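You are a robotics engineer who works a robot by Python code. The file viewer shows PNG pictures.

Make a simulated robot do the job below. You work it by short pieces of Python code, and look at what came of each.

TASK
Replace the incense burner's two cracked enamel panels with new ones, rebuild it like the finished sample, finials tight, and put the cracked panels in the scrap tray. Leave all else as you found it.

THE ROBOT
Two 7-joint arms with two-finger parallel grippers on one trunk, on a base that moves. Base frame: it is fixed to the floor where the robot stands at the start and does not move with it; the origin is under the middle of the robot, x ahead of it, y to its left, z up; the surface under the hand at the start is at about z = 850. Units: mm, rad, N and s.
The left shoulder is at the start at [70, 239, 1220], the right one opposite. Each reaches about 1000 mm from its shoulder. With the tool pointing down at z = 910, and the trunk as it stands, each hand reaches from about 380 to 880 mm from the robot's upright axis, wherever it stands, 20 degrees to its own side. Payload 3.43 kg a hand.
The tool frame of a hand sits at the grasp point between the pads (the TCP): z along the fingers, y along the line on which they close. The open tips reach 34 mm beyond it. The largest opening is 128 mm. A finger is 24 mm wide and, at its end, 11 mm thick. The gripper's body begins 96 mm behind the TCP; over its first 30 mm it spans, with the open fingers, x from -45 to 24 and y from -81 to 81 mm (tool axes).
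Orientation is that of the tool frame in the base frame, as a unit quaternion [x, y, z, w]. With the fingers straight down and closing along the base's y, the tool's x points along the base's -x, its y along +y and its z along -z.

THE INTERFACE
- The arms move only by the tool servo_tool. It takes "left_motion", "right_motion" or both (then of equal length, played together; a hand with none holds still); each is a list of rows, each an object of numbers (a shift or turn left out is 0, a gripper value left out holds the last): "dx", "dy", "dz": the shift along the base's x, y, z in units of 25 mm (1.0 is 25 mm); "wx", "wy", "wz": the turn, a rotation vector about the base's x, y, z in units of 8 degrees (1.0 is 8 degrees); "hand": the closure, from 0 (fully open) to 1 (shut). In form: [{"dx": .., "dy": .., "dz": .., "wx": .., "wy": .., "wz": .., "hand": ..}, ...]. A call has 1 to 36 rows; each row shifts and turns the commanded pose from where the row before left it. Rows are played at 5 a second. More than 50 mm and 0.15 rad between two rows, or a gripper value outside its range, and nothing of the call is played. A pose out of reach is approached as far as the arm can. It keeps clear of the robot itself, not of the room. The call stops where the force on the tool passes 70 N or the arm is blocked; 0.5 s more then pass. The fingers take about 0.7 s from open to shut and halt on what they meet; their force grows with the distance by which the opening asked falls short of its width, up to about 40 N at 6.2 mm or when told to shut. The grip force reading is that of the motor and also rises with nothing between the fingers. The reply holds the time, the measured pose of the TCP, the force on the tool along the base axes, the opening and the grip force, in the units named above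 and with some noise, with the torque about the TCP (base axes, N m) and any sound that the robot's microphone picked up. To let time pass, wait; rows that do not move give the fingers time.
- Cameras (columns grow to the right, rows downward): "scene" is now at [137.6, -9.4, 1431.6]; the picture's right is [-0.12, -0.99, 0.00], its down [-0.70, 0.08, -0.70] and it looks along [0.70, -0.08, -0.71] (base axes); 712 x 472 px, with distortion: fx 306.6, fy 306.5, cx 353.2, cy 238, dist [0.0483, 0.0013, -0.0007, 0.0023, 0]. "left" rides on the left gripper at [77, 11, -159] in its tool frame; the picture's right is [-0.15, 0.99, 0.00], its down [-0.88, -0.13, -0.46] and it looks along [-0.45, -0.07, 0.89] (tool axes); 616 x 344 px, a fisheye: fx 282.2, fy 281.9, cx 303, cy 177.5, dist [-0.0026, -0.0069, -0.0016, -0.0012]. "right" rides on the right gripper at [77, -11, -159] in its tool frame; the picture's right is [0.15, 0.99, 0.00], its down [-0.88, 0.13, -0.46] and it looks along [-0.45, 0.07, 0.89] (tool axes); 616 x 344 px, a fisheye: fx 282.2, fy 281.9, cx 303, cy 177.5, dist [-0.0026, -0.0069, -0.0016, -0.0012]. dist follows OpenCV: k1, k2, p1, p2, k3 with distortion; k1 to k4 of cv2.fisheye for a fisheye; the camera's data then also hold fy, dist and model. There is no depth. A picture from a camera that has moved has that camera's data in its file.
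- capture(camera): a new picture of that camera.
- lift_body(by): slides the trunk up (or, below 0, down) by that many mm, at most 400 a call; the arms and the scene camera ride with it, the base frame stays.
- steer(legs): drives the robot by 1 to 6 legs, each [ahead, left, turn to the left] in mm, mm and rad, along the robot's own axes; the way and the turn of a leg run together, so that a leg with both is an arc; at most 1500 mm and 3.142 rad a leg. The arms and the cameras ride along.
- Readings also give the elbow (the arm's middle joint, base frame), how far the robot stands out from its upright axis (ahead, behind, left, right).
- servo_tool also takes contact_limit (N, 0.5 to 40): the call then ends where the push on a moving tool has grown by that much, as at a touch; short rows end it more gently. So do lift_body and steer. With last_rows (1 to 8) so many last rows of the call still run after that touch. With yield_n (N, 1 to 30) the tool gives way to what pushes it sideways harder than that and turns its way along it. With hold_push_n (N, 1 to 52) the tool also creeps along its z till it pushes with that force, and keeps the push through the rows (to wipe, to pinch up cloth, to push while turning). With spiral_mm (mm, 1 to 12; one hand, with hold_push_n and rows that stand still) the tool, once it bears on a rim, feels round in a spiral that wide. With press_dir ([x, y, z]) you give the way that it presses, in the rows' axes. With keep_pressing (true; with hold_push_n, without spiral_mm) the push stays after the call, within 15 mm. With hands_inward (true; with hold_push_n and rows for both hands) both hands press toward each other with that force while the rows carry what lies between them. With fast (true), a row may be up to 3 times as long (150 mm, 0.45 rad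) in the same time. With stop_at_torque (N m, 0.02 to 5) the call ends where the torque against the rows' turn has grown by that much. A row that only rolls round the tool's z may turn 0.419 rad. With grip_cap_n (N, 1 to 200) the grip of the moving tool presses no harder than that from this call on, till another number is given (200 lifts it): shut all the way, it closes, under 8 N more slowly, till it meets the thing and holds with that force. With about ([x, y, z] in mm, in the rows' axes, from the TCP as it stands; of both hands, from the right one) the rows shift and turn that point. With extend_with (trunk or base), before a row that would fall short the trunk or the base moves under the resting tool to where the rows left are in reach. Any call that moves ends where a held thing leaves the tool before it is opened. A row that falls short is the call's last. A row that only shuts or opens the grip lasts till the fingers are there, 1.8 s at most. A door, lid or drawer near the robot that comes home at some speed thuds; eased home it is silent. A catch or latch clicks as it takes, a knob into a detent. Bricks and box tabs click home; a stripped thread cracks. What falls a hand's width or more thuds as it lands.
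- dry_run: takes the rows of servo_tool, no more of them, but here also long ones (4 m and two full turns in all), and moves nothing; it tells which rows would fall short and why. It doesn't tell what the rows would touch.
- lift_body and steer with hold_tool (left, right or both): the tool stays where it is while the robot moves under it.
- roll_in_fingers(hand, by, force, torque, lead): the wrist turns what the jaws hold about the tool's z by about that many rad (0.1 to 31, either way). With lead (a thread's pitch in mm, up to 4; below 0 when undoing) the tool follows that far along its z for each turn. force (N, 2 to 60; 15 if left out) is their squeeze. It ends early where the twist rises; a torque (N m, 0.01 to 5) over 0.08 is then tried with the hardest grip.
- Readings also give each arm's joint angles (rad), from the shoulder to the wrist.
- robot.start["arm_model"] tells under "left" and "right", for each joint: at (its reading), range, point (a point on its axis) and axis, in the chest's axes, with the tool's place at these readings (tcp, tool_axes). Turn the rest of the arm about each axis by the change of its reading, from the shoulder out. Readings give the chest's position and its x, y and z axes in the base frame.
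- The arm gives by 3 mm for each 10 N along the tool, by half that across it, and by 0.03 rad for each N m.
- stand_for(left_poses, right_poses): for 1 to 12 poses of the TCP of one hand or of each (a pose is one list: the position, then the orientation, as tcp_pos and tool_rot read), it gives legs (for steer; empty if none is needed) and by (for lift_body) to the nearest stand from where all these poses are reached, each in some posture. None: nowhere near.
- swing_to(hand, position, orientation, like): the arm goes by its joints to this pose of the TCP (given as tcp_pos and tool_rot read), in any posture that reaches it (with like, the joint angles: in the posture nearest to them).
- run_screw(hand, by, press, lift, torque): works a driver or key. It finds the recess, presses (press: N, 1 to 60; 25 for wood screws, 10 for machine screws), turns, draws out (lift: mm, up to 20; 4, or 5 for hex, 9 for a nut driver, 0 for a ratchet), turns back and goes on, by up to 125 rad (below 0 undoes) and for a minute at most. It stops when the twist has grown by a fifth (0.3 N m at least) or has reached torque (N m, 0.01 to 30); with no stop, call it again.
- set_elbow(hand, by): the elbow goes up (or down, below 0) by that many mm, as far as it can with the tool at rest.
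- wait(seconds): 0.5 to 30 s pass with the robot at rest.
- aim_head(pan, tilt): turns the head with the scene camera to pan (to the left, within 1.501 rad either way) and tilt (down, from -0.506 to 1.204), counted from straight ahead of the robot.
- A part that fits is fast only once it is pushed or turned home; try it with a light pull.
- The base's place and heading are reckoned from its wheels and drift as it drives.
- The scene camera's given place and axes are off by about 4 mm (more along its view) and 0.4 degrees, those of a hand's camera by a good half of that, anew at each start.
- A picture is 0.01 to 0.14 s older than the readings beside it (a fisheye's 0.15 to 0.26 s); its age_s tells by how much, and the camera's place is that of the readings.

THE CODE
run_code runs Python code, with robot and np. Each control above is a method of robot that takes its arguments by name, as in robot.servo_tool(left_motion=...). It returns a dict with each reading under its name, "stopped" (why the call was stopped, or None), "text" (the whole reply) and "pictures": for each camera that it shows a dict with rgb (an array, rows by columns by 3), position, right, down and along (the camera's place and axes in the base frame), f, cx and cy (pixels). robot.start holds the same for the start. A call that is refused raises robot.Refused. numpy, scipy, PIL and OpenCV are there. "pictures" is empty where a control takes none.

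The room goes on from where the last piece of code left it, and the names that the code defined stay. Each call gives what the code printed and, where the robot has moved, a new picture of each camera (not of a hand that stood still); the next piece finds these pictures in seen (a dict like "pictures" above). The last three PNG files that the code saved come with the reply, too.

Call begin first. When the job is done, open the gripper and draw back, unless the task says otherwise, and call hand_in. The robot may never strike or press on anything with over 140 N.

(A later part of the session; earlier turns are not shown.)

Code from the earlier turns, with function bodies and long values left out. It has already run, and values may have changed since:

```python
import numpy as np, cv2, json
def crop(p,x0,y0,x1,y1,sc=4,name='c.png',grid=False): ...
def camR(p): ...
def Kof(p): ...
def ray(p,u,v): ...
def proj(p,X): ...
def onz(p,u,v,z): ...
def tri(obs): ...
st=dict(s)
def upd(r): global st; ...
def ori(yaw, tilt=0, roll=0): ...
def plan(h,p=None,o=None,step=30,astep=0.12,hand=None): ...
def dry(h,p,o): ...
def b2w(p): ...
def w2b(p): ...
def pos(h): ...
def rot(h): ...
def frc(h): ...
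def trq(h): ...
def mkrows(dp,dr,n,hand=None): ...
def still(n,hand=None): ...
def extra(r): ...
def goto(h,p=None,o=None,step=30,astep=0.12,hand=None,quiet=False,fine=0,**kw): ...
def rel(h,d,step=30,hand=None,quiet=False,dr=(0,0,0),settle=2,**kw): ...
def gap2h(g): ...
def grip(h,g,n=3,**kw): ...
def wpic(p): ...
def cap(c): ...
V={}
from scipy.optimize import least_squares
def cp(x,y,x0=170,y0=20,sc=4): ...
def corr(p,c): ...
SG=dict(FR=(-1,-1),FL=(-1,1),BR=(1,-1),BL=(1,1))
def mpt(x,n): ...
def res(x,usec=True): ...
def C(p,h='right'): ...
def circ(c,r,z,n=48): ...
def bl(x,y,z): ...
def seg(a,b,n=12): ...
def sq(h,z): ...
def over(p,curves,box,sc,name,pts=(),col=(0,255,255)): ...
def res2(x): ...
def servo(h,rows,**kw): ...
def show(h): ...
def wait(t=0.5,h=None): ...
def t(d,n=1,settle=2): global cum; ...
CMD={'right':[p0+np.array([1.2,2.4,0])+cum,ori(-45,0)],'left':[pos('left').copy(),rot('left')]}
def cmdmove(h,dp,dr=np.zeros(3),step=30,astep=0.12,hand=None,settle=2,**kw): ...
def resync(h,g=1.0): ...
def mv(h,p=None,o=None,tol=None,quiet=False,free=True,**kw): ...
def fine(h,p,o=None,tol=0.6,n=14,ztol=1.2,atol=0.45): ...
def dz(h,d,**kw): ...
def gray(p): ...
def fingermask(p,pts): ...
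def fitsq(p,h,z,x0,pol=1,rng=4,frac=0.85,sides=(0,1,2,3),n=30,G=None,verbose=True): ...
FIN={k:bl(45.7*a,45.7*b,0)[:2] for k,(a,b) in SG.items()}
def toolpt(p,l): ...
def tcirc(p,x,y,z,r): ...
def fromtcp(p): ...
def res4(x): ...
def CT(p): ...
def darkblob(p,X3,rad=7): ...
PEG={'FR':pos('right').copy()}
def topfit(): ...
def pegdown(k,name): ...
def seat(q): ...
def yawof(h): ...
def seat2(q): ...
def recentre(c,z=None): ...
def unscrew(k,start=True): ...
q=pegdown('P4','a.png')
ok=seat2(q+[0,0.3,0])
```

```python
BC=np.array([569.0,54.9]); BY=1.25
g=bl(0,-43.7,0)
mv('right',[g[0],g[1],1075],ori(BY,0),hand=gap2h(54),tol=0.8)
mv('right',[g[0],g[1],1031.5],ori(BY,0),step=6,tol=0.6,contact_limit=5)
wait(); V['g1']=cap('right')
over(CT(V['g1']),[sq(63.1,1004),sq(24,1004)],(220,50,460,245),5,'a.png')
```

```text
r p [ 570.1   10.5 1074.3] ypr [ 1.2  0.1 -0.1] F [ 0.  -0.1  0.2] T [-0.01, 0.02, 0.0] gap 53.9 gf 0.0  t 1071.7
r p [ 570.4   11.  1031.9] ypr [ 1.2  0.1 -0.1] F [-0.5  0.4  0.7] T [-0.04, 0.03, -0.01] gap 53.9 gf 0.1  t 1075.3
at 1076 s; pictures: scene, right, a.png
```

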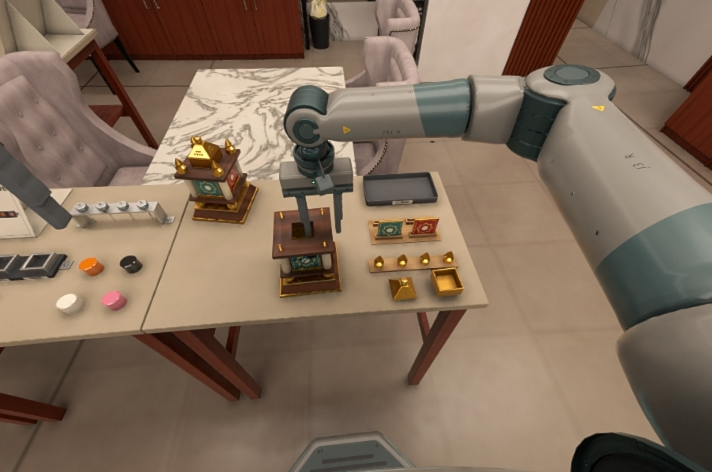

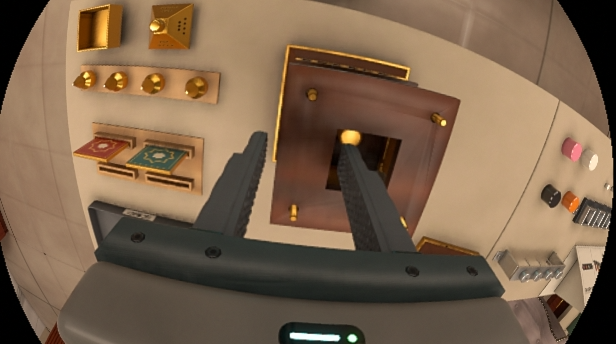

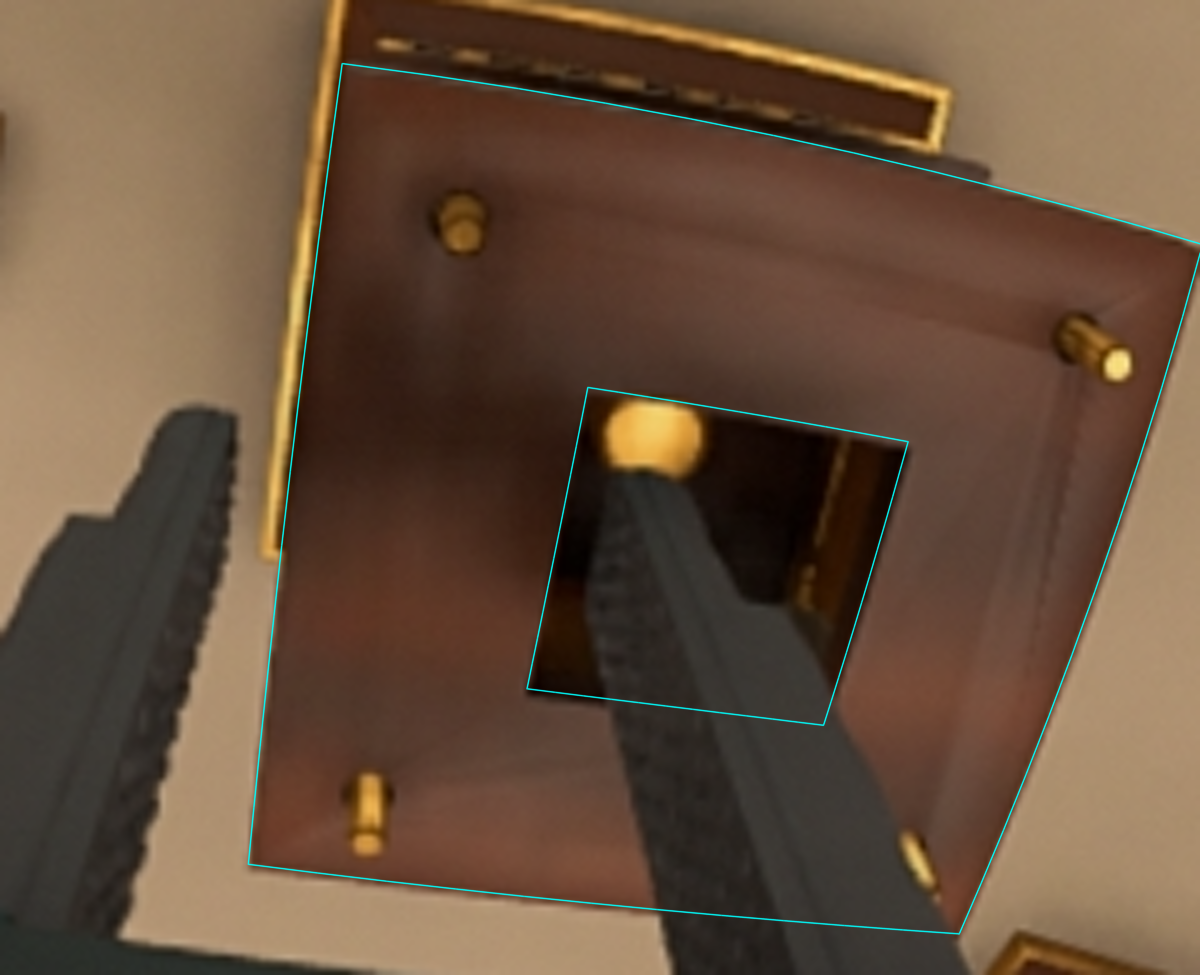

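```python
grip('right',0,n=7,grip_cap_n=40); wait(0.5,'right')
ROOF0=(pos('right').copy(),rot('right')); V['g2']=cap('right')
dz('right',5,step=0.7,contact_limit=6); wait(0.5,'right'); V['g3']=cap('right')
over(CT(V['g3']),[sq(63.1,1009),sq(24,1009)],(220,50,470,245),5,'a.png')
crop(cap('scene'),260,190,360,305,8,'b.png')
```

```text
r p [ 570.6   11.2 1032.1] ypr [1.2 0.  0.1] F [-0.3  1.1 -0.5] T [-0.01, -0.01, 0.03] gap 38.6 gf 40.1  t 1077.6
r p [ 570.6   11.2 1032.1] ypr [1.2 0.  0.1] F [ 1.  -1.  -0.8] T [0.01, 0.0, 0.02] gap 38.6 gf 39.9  t 1078.1
   meanF [-0.   0.1  0.1]
r p [ 568.7   10.5 1036.4] ypr [ 1.2  0.1 -0. ] F [ 0.1 -0.1 -0.9] T [-0.06, -0.01, -0.01] gap 38.6 gf 40.3  t 1080.3
r p [ 568.6   10.5 1036.4] ypr [ 1.2  0.1 -0. ] F [-0.1  0.5 -0.1] T [-0.05, -0.01, 0.01] gap 38.6 gf 40.2  t 1080.8
   meanF [ 0.   0.2 -0.7]
at 1081 s; pictures: scene, right, a.png, b.png
```

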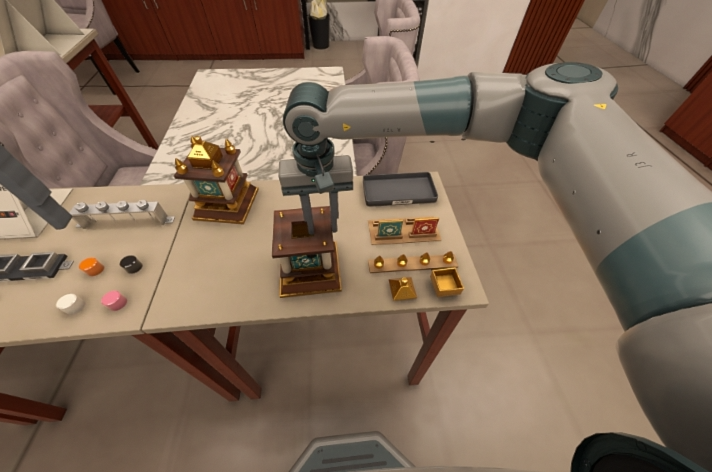

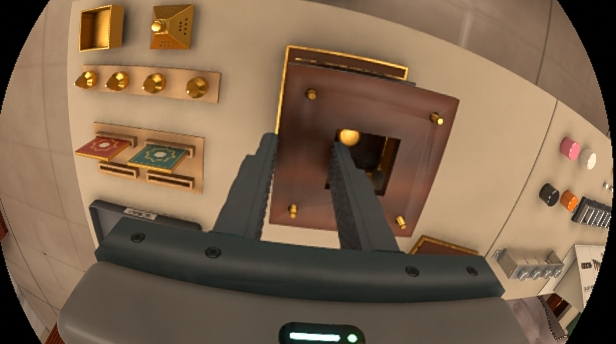

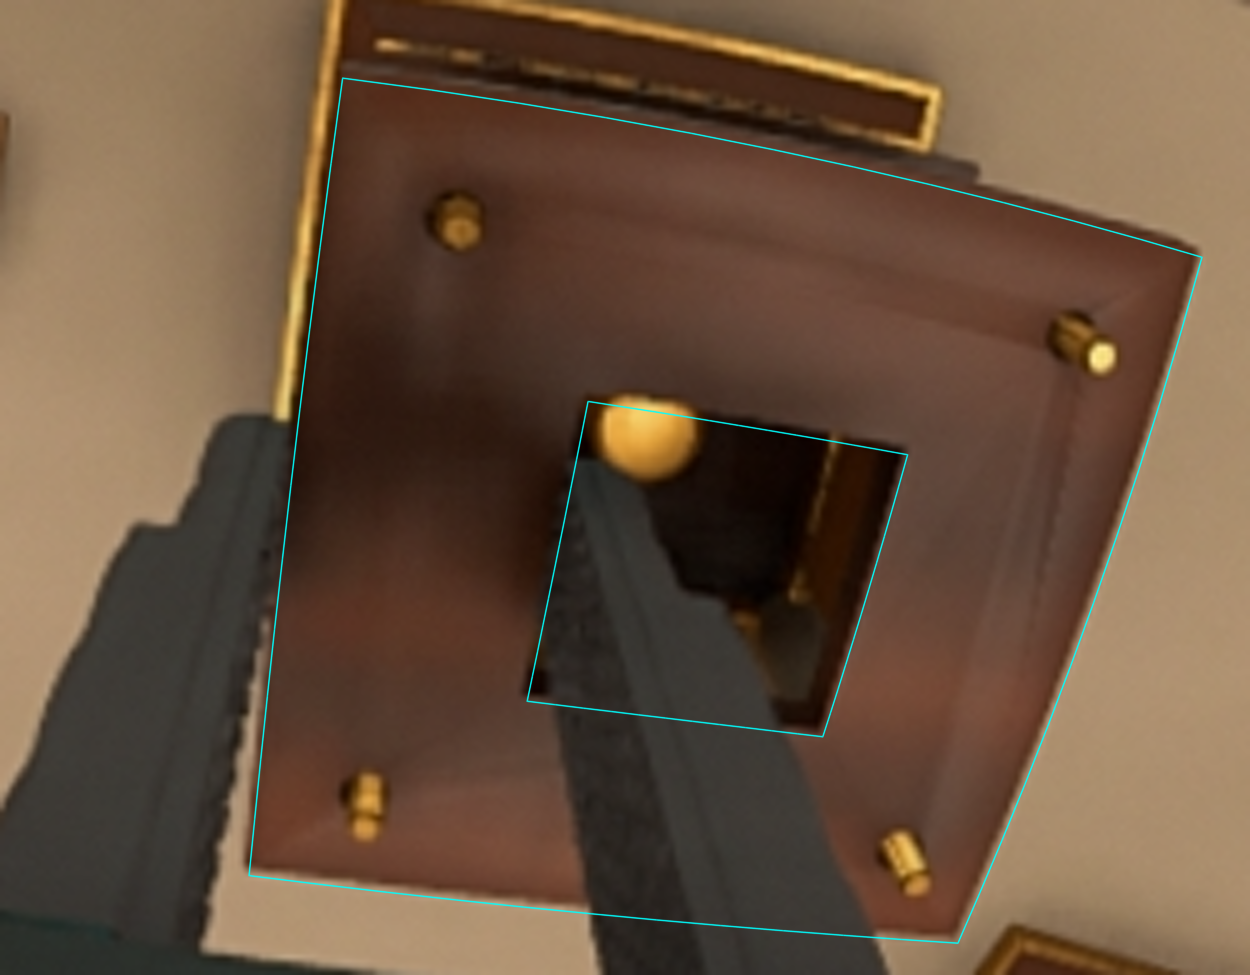

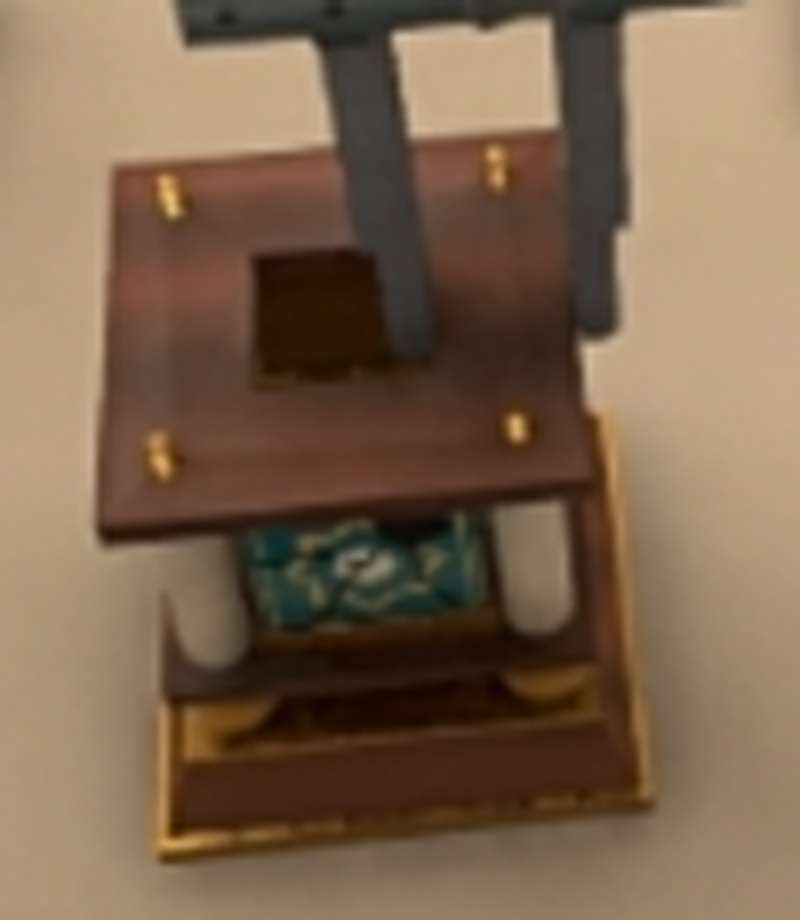

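```python
REF=[]
for d in (6,6,6,8):
    dz('right',d,step=0.8,contact_limit=5); wait(0.5); REF.append(cap('right'))
    if st['stopped']: break
crop(REF[2],250,50,470,245,5,'a.png'); crop(REF[3],250,50,470,245,5,'b.png')
dz('right',30,step=4,contact_limit=5); wait(0.5,'right')
crop(cap('scene'),250,170,360,305,8,'c.png')
```

```text
r p [ 568.9   11.  1042.3] ypr [ 1.2  0.1 -0. ] F [ 0.1 -0.3 -1.5] T [-0.03, -0.0, -0.03] gap 38.6 gf 40.1  t 1083.0
r p [ 569.4   12.  1048.4] ypr [ 1.2  0.1 -0. ] F [ 0.1 -0.3 -1.2] T [-0.07, -0.0, 0.02] gap 38.6 gf 40.1  t 1085.8
r p [ 568.7   10.7 1054.8] ypr [ 1.2  0.1 -0. ] F [ 0.3 -0.1 -1.4] T [-0.03, 0.03, 0.0] gap 38.6 gf 39.8  t 1088.4
r p [ 570.1   10.1 1064. ] ypr [ 1.2  0.1 -0. ] F [-0.2 -0.4 -1.1] T [-0.04, -0.04, -0.03] gap 38.6 gf 39.4  t 1091.5
r p [ 568.7   11.2 1094.1] ypr [ 1.2  0.1 -0. ] F [ 0.1  0.1 -1.7] T [-0.05, 0.02, -0.02] gap 38.6 gf 40.3  t 1094.2
r p [ 568.9   11.3 1094.1] ypr [ 1.2  0.1 -0. ] F [-0.4  0.3 -0.8] T [-0.04, 0.03, -0.02] gap 38.6 gf 40.1  t 1094.7
   meanF [ 0.1  0.4 -0.8]
at 1095 s; pictures: scene, right, a.png, b.png, c.png
```

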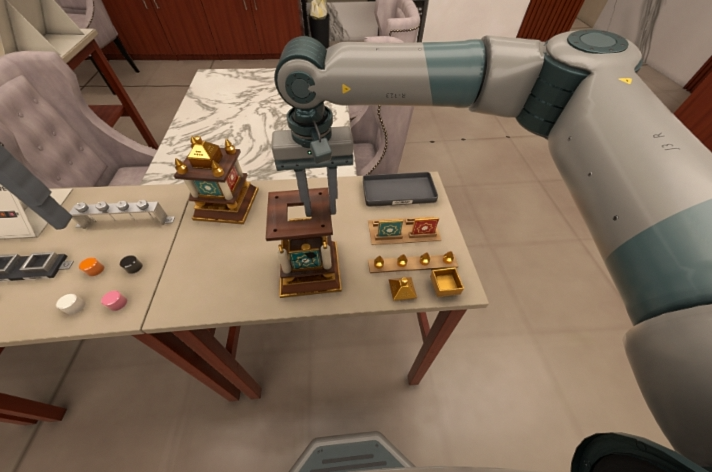

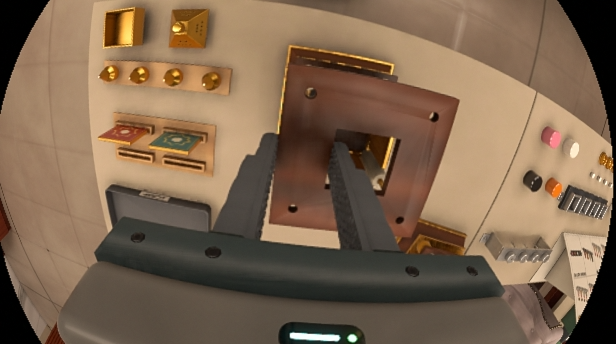

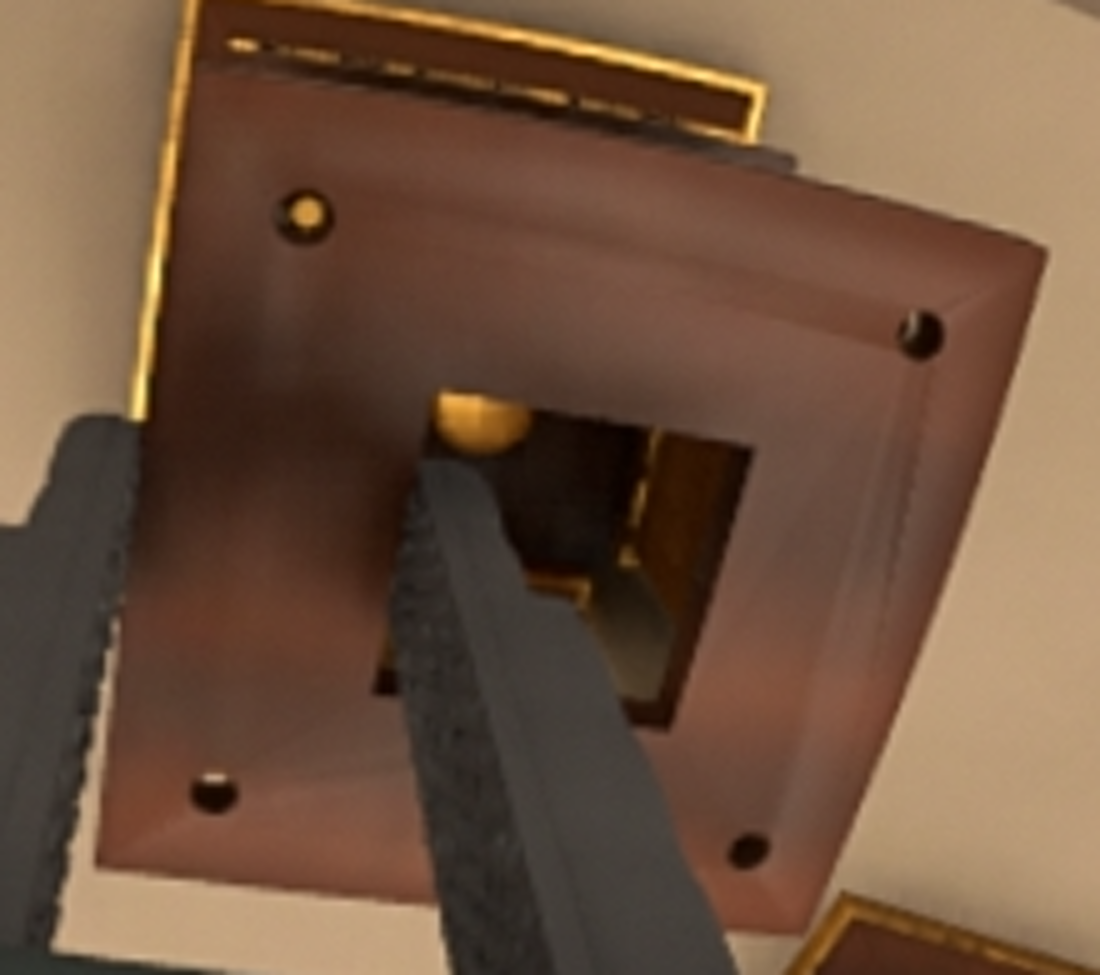

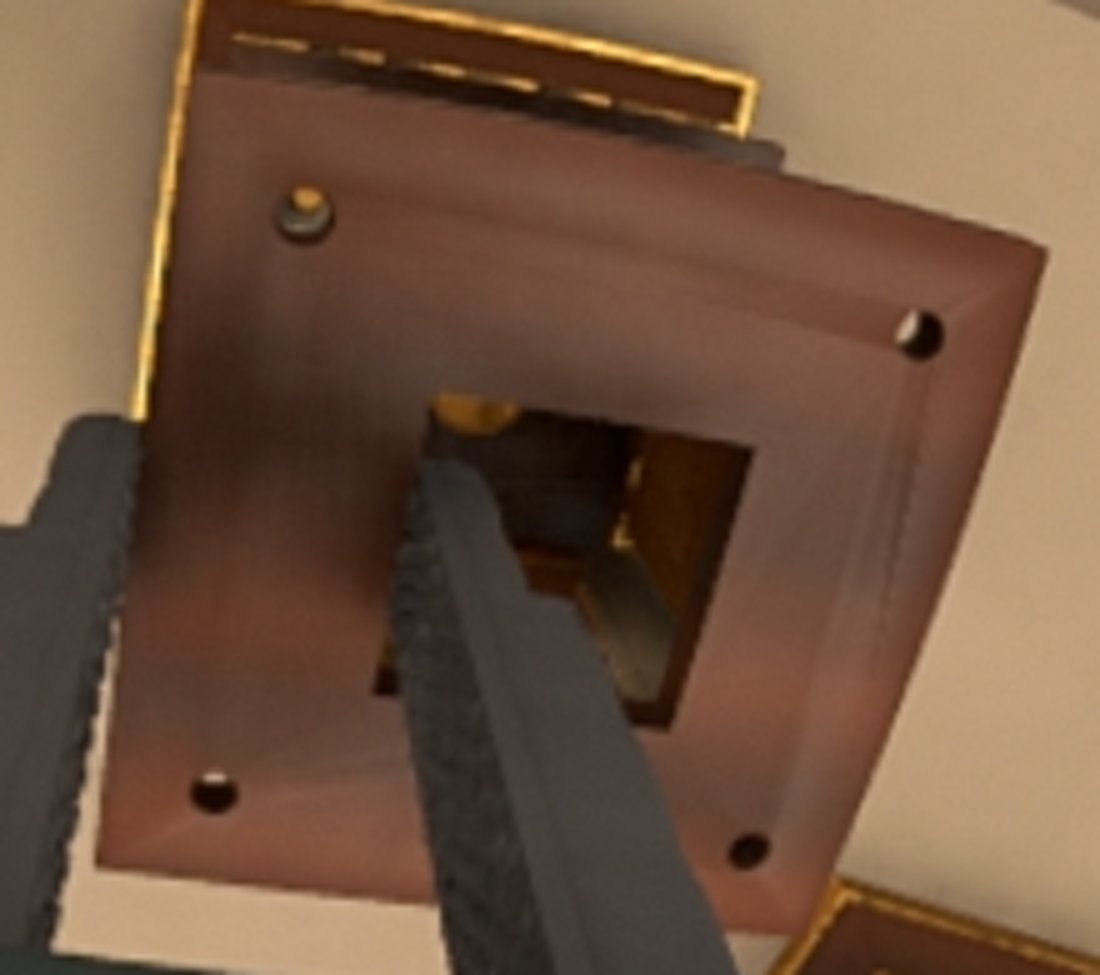

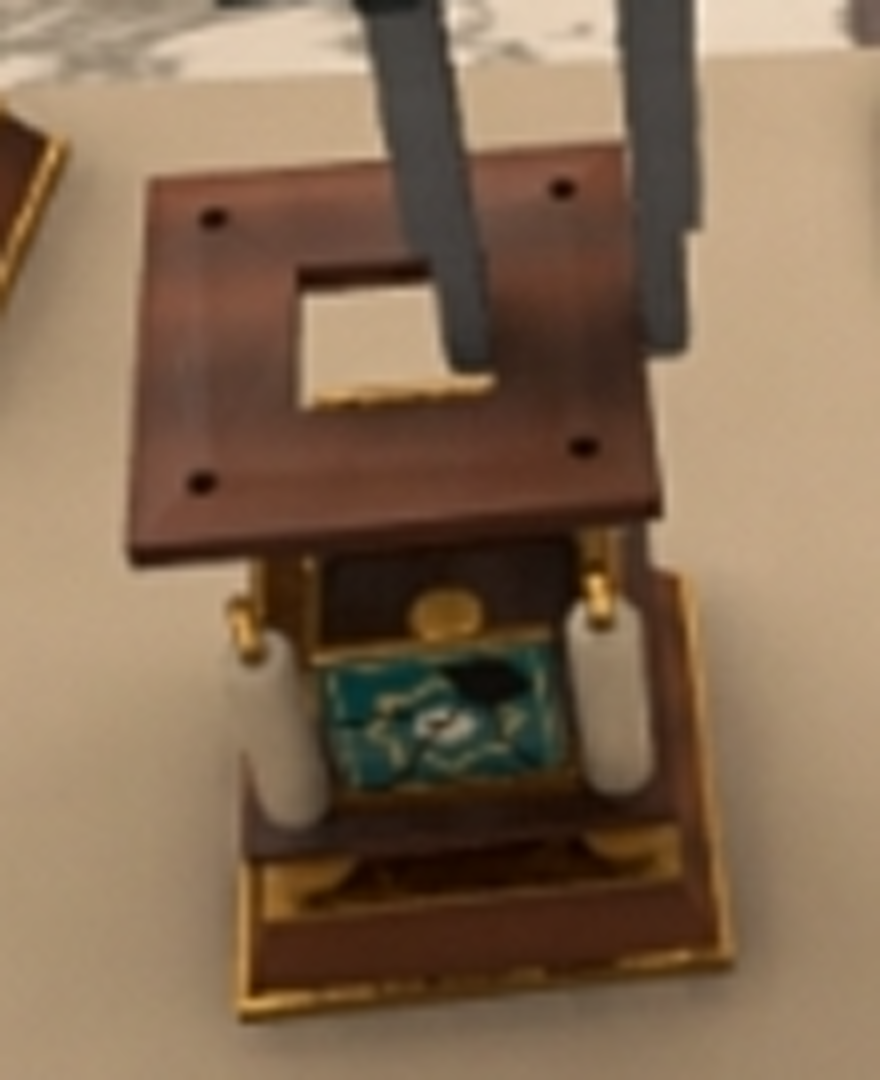

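```python
mv('right',[775,-5,1094],ori(BY,0),step=15)
mv('right',[775,-5,915],ori(BY,0),step=15,tol=1)
dz('right',-40,step=1.2,settle=0,contact_limit=3); wait(0.5,'right')
```

```text
r p [ 774.6   -5.1 1096.8] ypr [ 1.2  0.1 -0. ] F [-0.2 -0.1 -1.2] T [-0.04, 0.01, -0.01] gap 38.6 gf 40.1  t 1098.2
r p [774.4  -4.7 915.1] ypr [1.2 0.1 0.2] F [-0.4 -0.  -1.6] T [-0.03, -0.01, 0.01] gap 38.6 gf 40.2  t 1105.0
  >> right hand out of reach, approached as far as the arm can: row 17 (row 17: the arm is stretched; short by 3.0 mm and 0.0 rad)
r p [775.8  -3.1 894.4] ypr [ 1.2 -0.  -0.1] F [ 0.2  0.2 -2. ] T [-0.01, -0.03, 0.03] gap 38.6 gf 39.7  t 1109.0
r p [775.1  -3.7 894.1] ypr [ 1.2 -0.  -0.1] F [-0.4 -0.8 -0.5] T [-0.01, -0.0, -0.02] gap 38.6 gf 40.7  t 1109.5
   meanF [-0.2  0.  -1.2]
at 1109 s; pictures: scene, right
```

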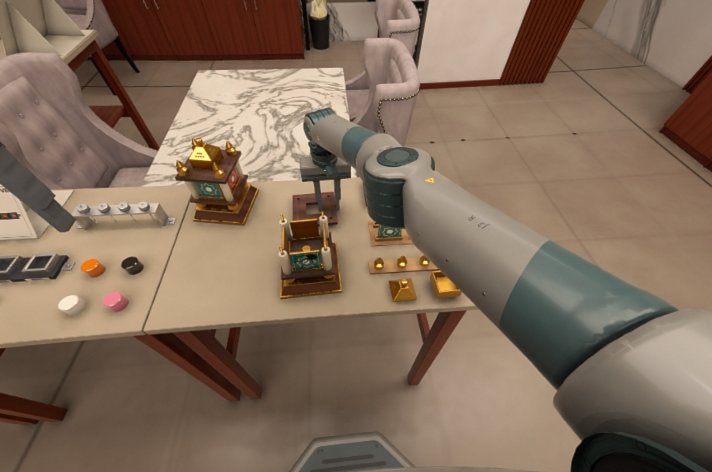

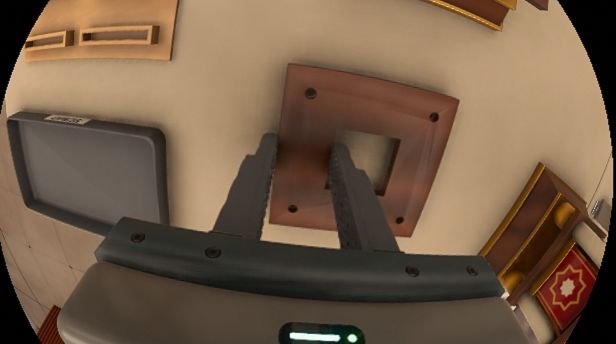

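```python
resync('right')
dz('right',25,step=5)
r=upd(robot.lift_body(by=-70,hold_tool='right')); extra(r); wait(0.5,'right'); show('left'); resync('right'); resync('left')
mv('right',[770,-5,905],ori(BY,0),step=10,tol=1)
dz('right',-30,step=1.2,settle=0,contact_limit=3); wait(0.5,'right')
print(st['right_joint angles'],b2w(st['right_elbow']))
```

```text
r p [771.9  -5.  921.2] ypr [ 1.3 -0.  -0.1] F [ 0.1 -0.1 -0.4] T [-0.09, 0.02, -0.03] gap 38.6 gf 39.6  t 1110.9
r p [770.7  -4.9 921.4] ypr [ 1.2 -0.  -0.1] F [-0.5 -0.4 -0.8] T [-0.01, 0.02, 0.0] gap 38.6 gf 39.4  t 1113.3
   meanF [-0.1  0.4 -1. ]
l p [ 450.   420.4 1161.2] ypr [-0.2  0.1 -0. ] F [-0.   0.6 -0.1] T [0.0, -0.03, 0.03] gap 128.1 gf 0.1  t 1113.3
r p [770.7  -4.6 903.9] ypr [ 1.2 -0.  -0.1] F [-0.1 -0.4 -0.9] T [-0.02, 0.01, -0.03] gap 38.6 gf 40.2  t 1116.3
  >> stopped in row 18 (right hand): the force on the tool changed by as much as was asked; the commanded pose now lies on the row's line, as far along as the tool got
r p [768.5  -4.7 885.7] ypr [ 1.3 -0.1  0. ] F [-0.2 -0.6  0.9] T [0.15, -0.09, 0.01] gap 38.6 gf 40.6 STOP t 1120.5
r p [768.4  -4.6 885.6] ypr [ 1.2 -0.1  0. ] F [0.6 0.4 1.8] T [0.06, -0.14, 0.04] gap 38.6 gf 39.9  t 1121.0
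   meanF [-0.3  0.3  0.8]
[1.419, -0.056, -1.662, 0.618, -1.593, 1.393, -2.489] [ 484.4 -187.2 1182.8]
at 1121 s; pictures: scene, right, left
```

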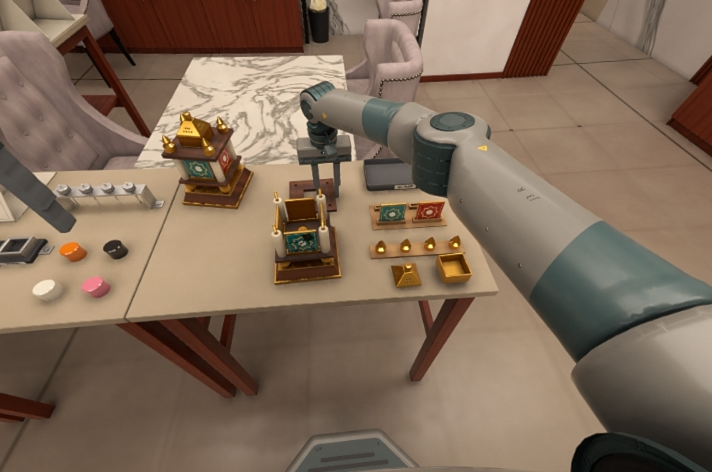

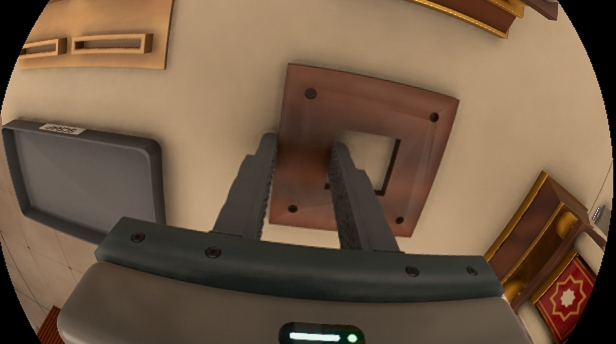

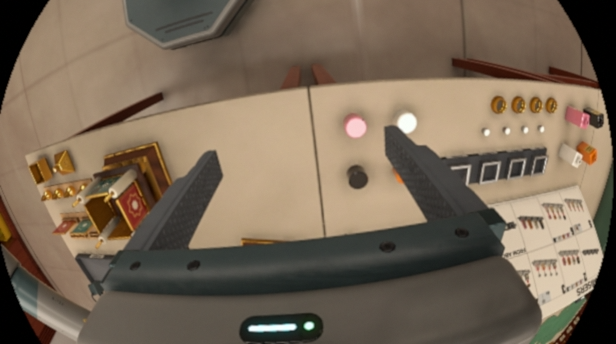

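```python
ROOFP=(pos('right').copy(),rot('right'))
grip('right',54)
dz('right',40,step=10)
mv('right',[760,-5,1090],ori(0,0))
mv('right',[635,66,1075],ori(0,0),hand=0); wait(); V['o1']=cap('right')
crop(V['o1'],210,0,410,170,6,'a.png')
mv('right',[545,56,1075],ori(0,0)); wait(); V['o2']=cap('right')
crop(V['o2'],210,50,410,220,6,'b.png')
mv('right',[569,-20,1075],ori(-90,0)); wait(); V['o3']=cap('right')
crop(V['o3'],210,0,410,170,6,'c.png')
```

```text
r p [768.3  -5.2 885.2] ypr [1.3 0.  0. ] F [0.4 0.2 0.2] T [-0.03, -0.0, -0.01] gap 53.5 gf 0.1  t 1122.0
r p [769.8  -4.2 925.2] ypr [ 1.3 -0.1 -0.1] F [-0.7  0.6 -0.2] T [-0.01, -0.01, 0.02] gap 53.5 gf 0.2  t 1123.4
r p [ 762.2   -2.3 1089.5] ypr [ 0.2 -0.2 -0.2] F [-0.   0.4  0.1] T [-0.01, 0.01, 0.0] gap 53.5 gf 0.1  t 1125.2
r p [ 635.1   68.3 1077.4] ypr [ 0.2 -0.1 -0.1] F [ 1.  -1.1  0.2] T [-0.01, -0.01, 0.01] gap 127.7 gf 0.1  t 1126.7
r p [ 547.7   56.1 1076. ] ypr [0.3 0.1 0.1] F [-0.1 -0.1  0.7] T [0.01, 0.04, 0.03] gap 127.7 gf 0.0  t 1129.4
r p [ 570.6  -20.  1075.6] ypr [-89.8  -0.1  -0.1] F [ 0.8  0.  -0.6] T [0.01, 0.0, 0.03] gap 127.7 gf 0.1  t 1133.3
at 1134 s; pictures: scene, right, a.png, b.png, c.png
```

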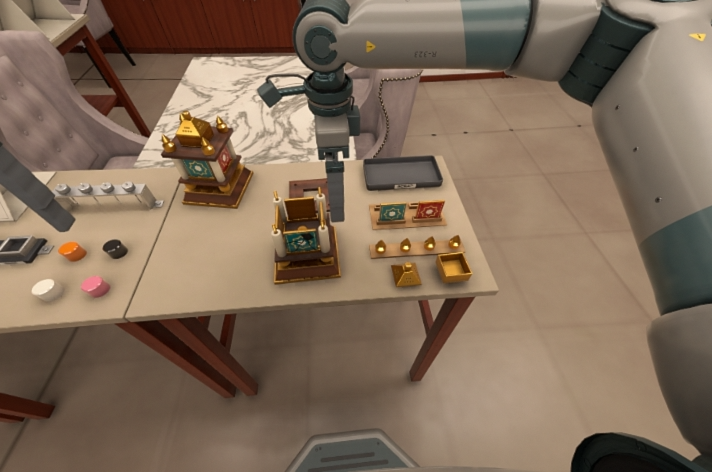

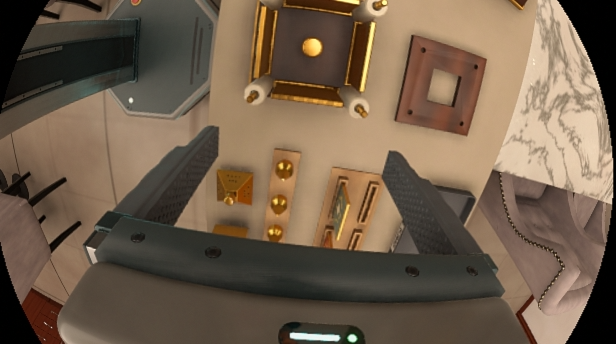

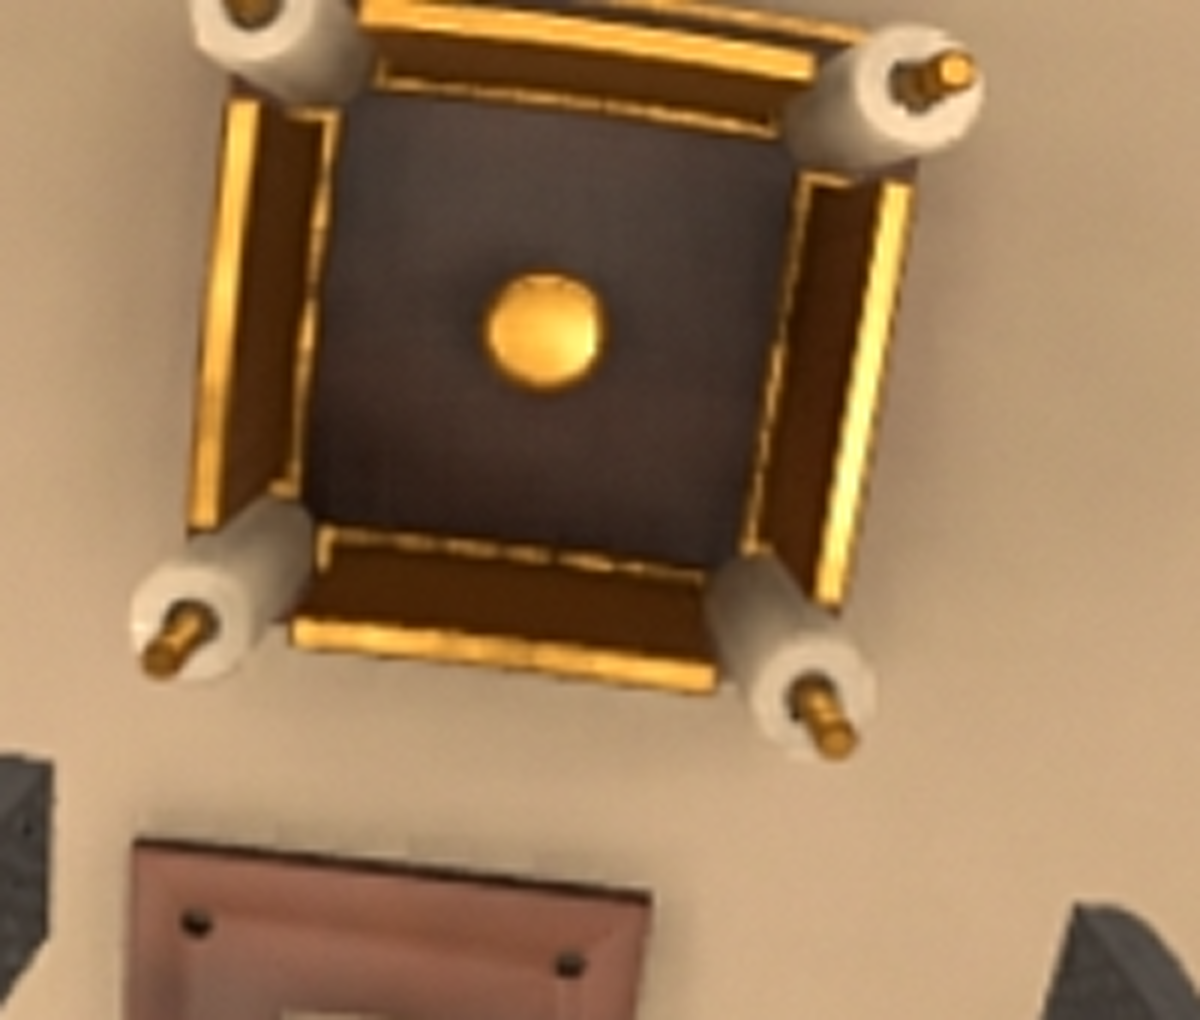

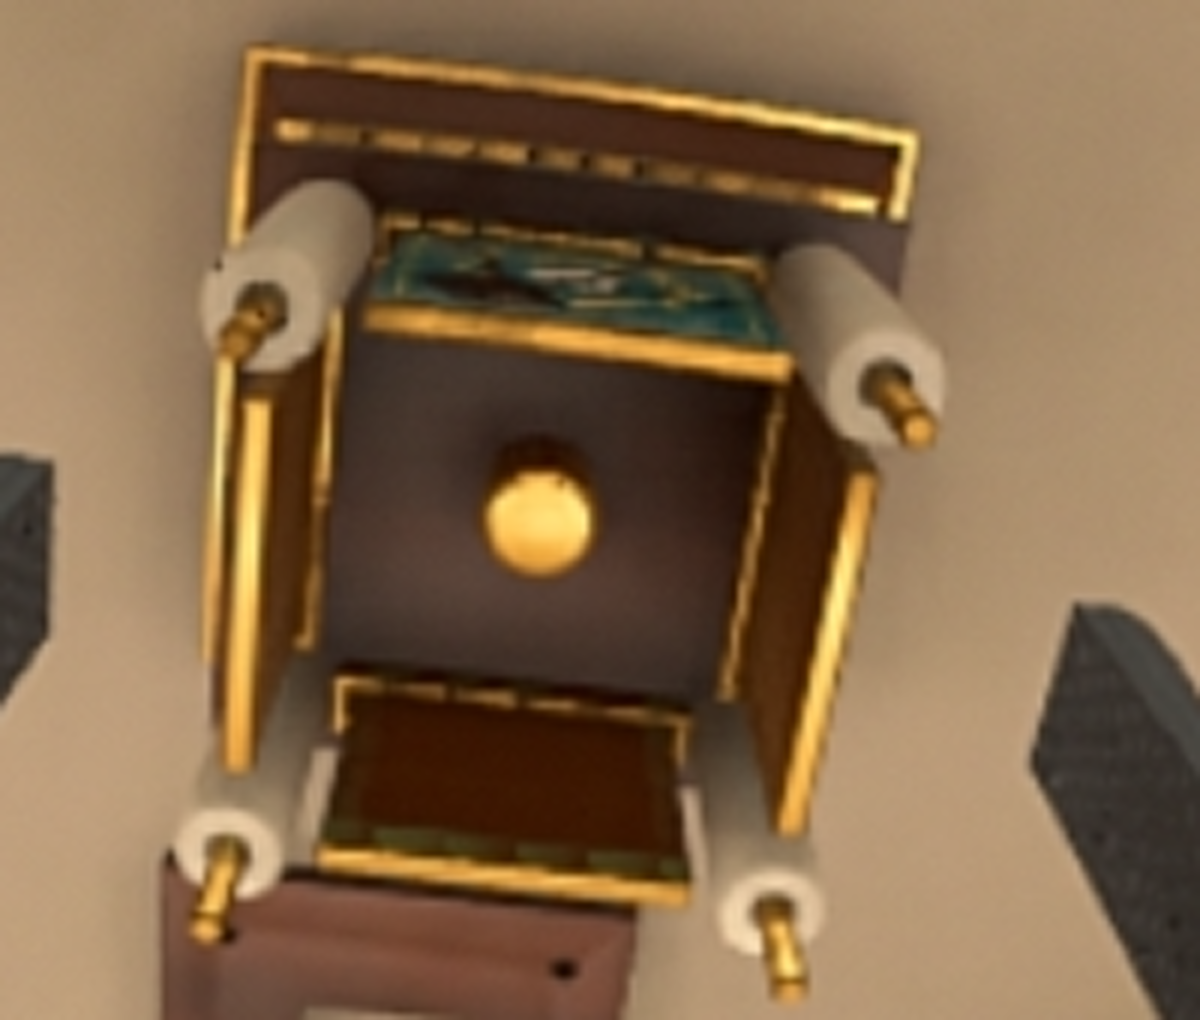

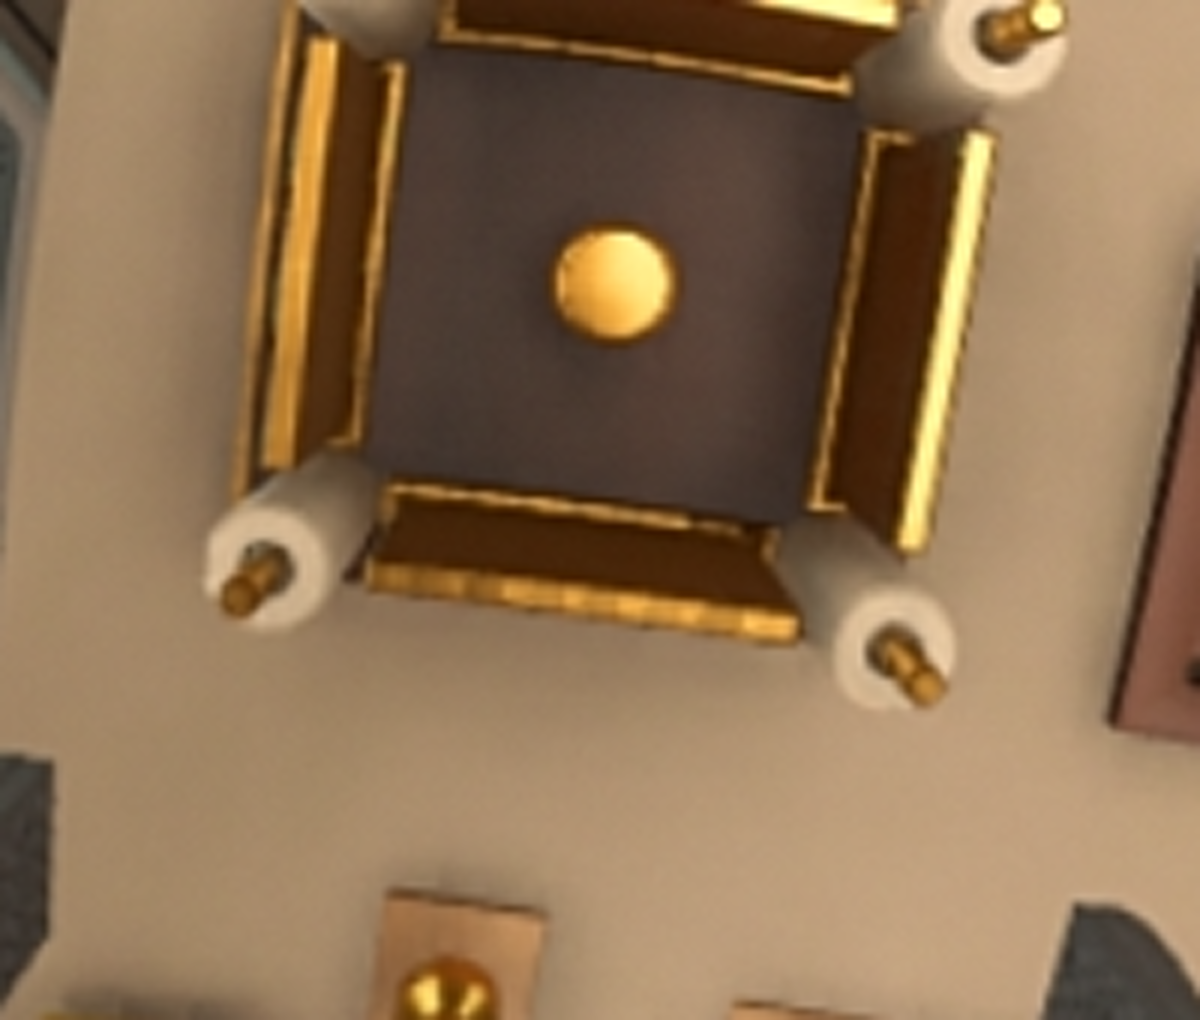

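```python
raw3={'o1':((210,0),dict(sFL=(956,70),sBR=(160,660),sBL=(835,740),Fr=(362,10),Fl=(813,66),Rf=(243,99),Rb=(204,527),Lf=(897,183),Lb=(829,604),Br=(293,632),Bl=(715,678),kRf=(338,112),kRb=(296,496),kFr=(379,86),kFl=(776,137),kLf=(802,173),kLb=(744,551),kBr=(319,526),kBl=(705,572))),
'o2':((210,50),dict(sFR=(238,343),sFL=(918,429),sBR=(207,927),sBL=(789,985),Fr=(366,317),Fl=(790,368),Rf=(260,400),Rb=(237,770),Lf=(866,474),Lb=(790,834),Br=(320,856),Bl=(688,893),kBr=(336,677),kBl=(690,716),kRb=(314,648),kLb=(719,698))),
'o3':((210,0),dict(sBL=(1046,17),sFR=(238,597),sBR=(927,686),Fl=(322,39),Fr=(279,466),Rf=(369,576),Rb=(797,627),Bl=(982,133),Br=(910,551),kFl=(403,63),kFr=(358,445),kRf=(385,484),kRb=(778,530),kBl=(867,128),kBr=(810,509)))}
ob3=[(k,n,cp(*xy,x0=o[0],y0=o[1],sc=6)) for k,(o,d) in raw3.items() for n,xy in d.items()]
nm3=sorted({n for _,n,_ in ob3 if sum(m==n for _,m,_ in ob3)>1}); ob3=[o for o in ob3 if o[1] in nm3]; k3=list(raw3)
def tob(P):
    a=np.radians(BY); d=np.array(P)[:2]-BC; return np.array([d[0]*np.cos(a)+d[1]*np.sin(a),-d[0]*np.sin(a)+d[1]*np.cos(a),P[2]])
def res5(x):
    P={k:corr(CT(V[k]),x[6*i:6*i+6]) for i,k in enumerate(k3)}; pts=x[18:].reshape(-1,3); o=[]
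    for k,n,uv in ob3: o+=list((proj(P[k],pts[nm3.index(n)])[0]-uv)/0.25)
    for n in nm3:
        if n[0]=='s': o+=list((pts[nm3.index(n)][:2]-bl(45.6*SG[n[1:]][0],45.6*SG[n[1:]][1],0)[:2])/0.3)
    return np.r_[o,x[:18]/np.tile([1,1,1,1.5,1.5,1.5],3)]
f=least_squares(res5,np.r_[np.zeros(18),np.ravel([tri([(CT(V[k]),*uv) for k,m,uv in ob3 if m==n])[0] for n in nm3])])
print(f.cost,f.x[:18].reshape(3,6)); P3=dict(zip(nm3,f.x[18:].reshape(-1,3)))
for n in nm3: print(n,tob(P3[n]))
VC={k:corr(CT(V[k]),f.x[6*i:6*i+6]) for i,k in enumerate(k3)}
```

```text
16.905763251099053 [[-1.6 -0.7 -0.  -1.3  0.2  0.4]
 [-1.1 -0.8 -0.6 -0.3  0.6  0.4]
 [ 0.1 -0.3 -0.4  0.  -1.1  0.2]]
Bl [ 45.7  31.  991.1]
Br [ 45.6 -31.3 992.4]
Fl [-45.7  31.1 993.3]
Fr [-45.4 -30.8 993.4]
Lb [ 31.7  45.7 992.3]
Lf [-31.1  45.4 992.7]
Rb [ 31.2 -45.5 992.3]
Rf [-31.2 -45.5 993.4]
kBl [ 39.3  34.  934.6]
kBr [ 39.7 -35.5 934.3]
kFl [-38.9  33.  946.9]
kFr [-36.6 -29.3 972.7]
kLb [ 35.   39.8 933.7]
kRb [ 34.9 -40.4 932.3]
kRf [-31.9 -35.  972.6]
sBL [  45.9   45.5 1015.9]
sBR [  45.5  -45.6 1017.5]
sFL [ -45.5   45.7 1017.6]
sFR [ -45.7  -45.3 1017.4]
at 1134 s; pictures: none, as the robot has not moved
```

```python
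def brect(cx,cy,hx,hy,z):
    c=[bl(cx-hx,cy-hy,z),bl(cx+hx,cy-hy,z),bl(cx+hx,cy+hy,z),bl(cx-hx,cy+hy,z),bl(cx-hx,cy-hy,z)]
    return np.vstack([seg(c[i],c[i+1]) for i in range(4)])
def model():
    cur=[brect(-45.6,0,2.3,31.2,992.7),brect(45.6,0,2.3,31.2,992.7),brect(0,-45.6,31.2,2.3,992.7),brect(0,45.6,31.2,2.3,992.7)]
    cur+=[circ(bl(45.6*a,45.6*b,0),2.5,1017.3) for a,b in SG.values()]
    return cur
g=bl(-45.6,0,0)
mv('right',[g[0],g[1],1075],ori(BY-90,0),hand=gap2h(24))
mv('right',[g[0],g[1],1040],ori(BY-90,0),step=10,tol=0.7)
wait(); V['h1']=cap('right'); over(CT(V['h1']),model(),(250,50,450,230),6,'a.png')
mv('right',[g[0],g[1],1009],ori(BY-90,0),step=5,tol=0.6,contact_limit=4)
wait(); V['h2']=cap('right'); over(CT(V['h2']),model(),(250,50,450,230),6,'b.png')
```

```text
r p [ 525.9   55.1 1073.3] ypr [-88.9   0.4   0. ] F [ 0.2 -0.2  0.2] T [0.02, 0.02, 0.0] gap 24.4 gf 0.0  t 1135.0
r p [ 523.1   53.7 1038.9] ypr [-88.8   0.   -0.1] F [ 0.3  0.3 -0.7] T [0.0, -0.03, 0.01] gap 24.4 gf 0.1  t 1140.9
r p [ 523.1   53.7 1008.8] ypr [-88.8   0.   -0.1] F [-0.8  0.4 -0.5] T [0.01, -0.01, -0.05] gap 24.4 gf 0.1  t 1143.4
at 1144 s; pictures: scene, right, a.png, b.png
```

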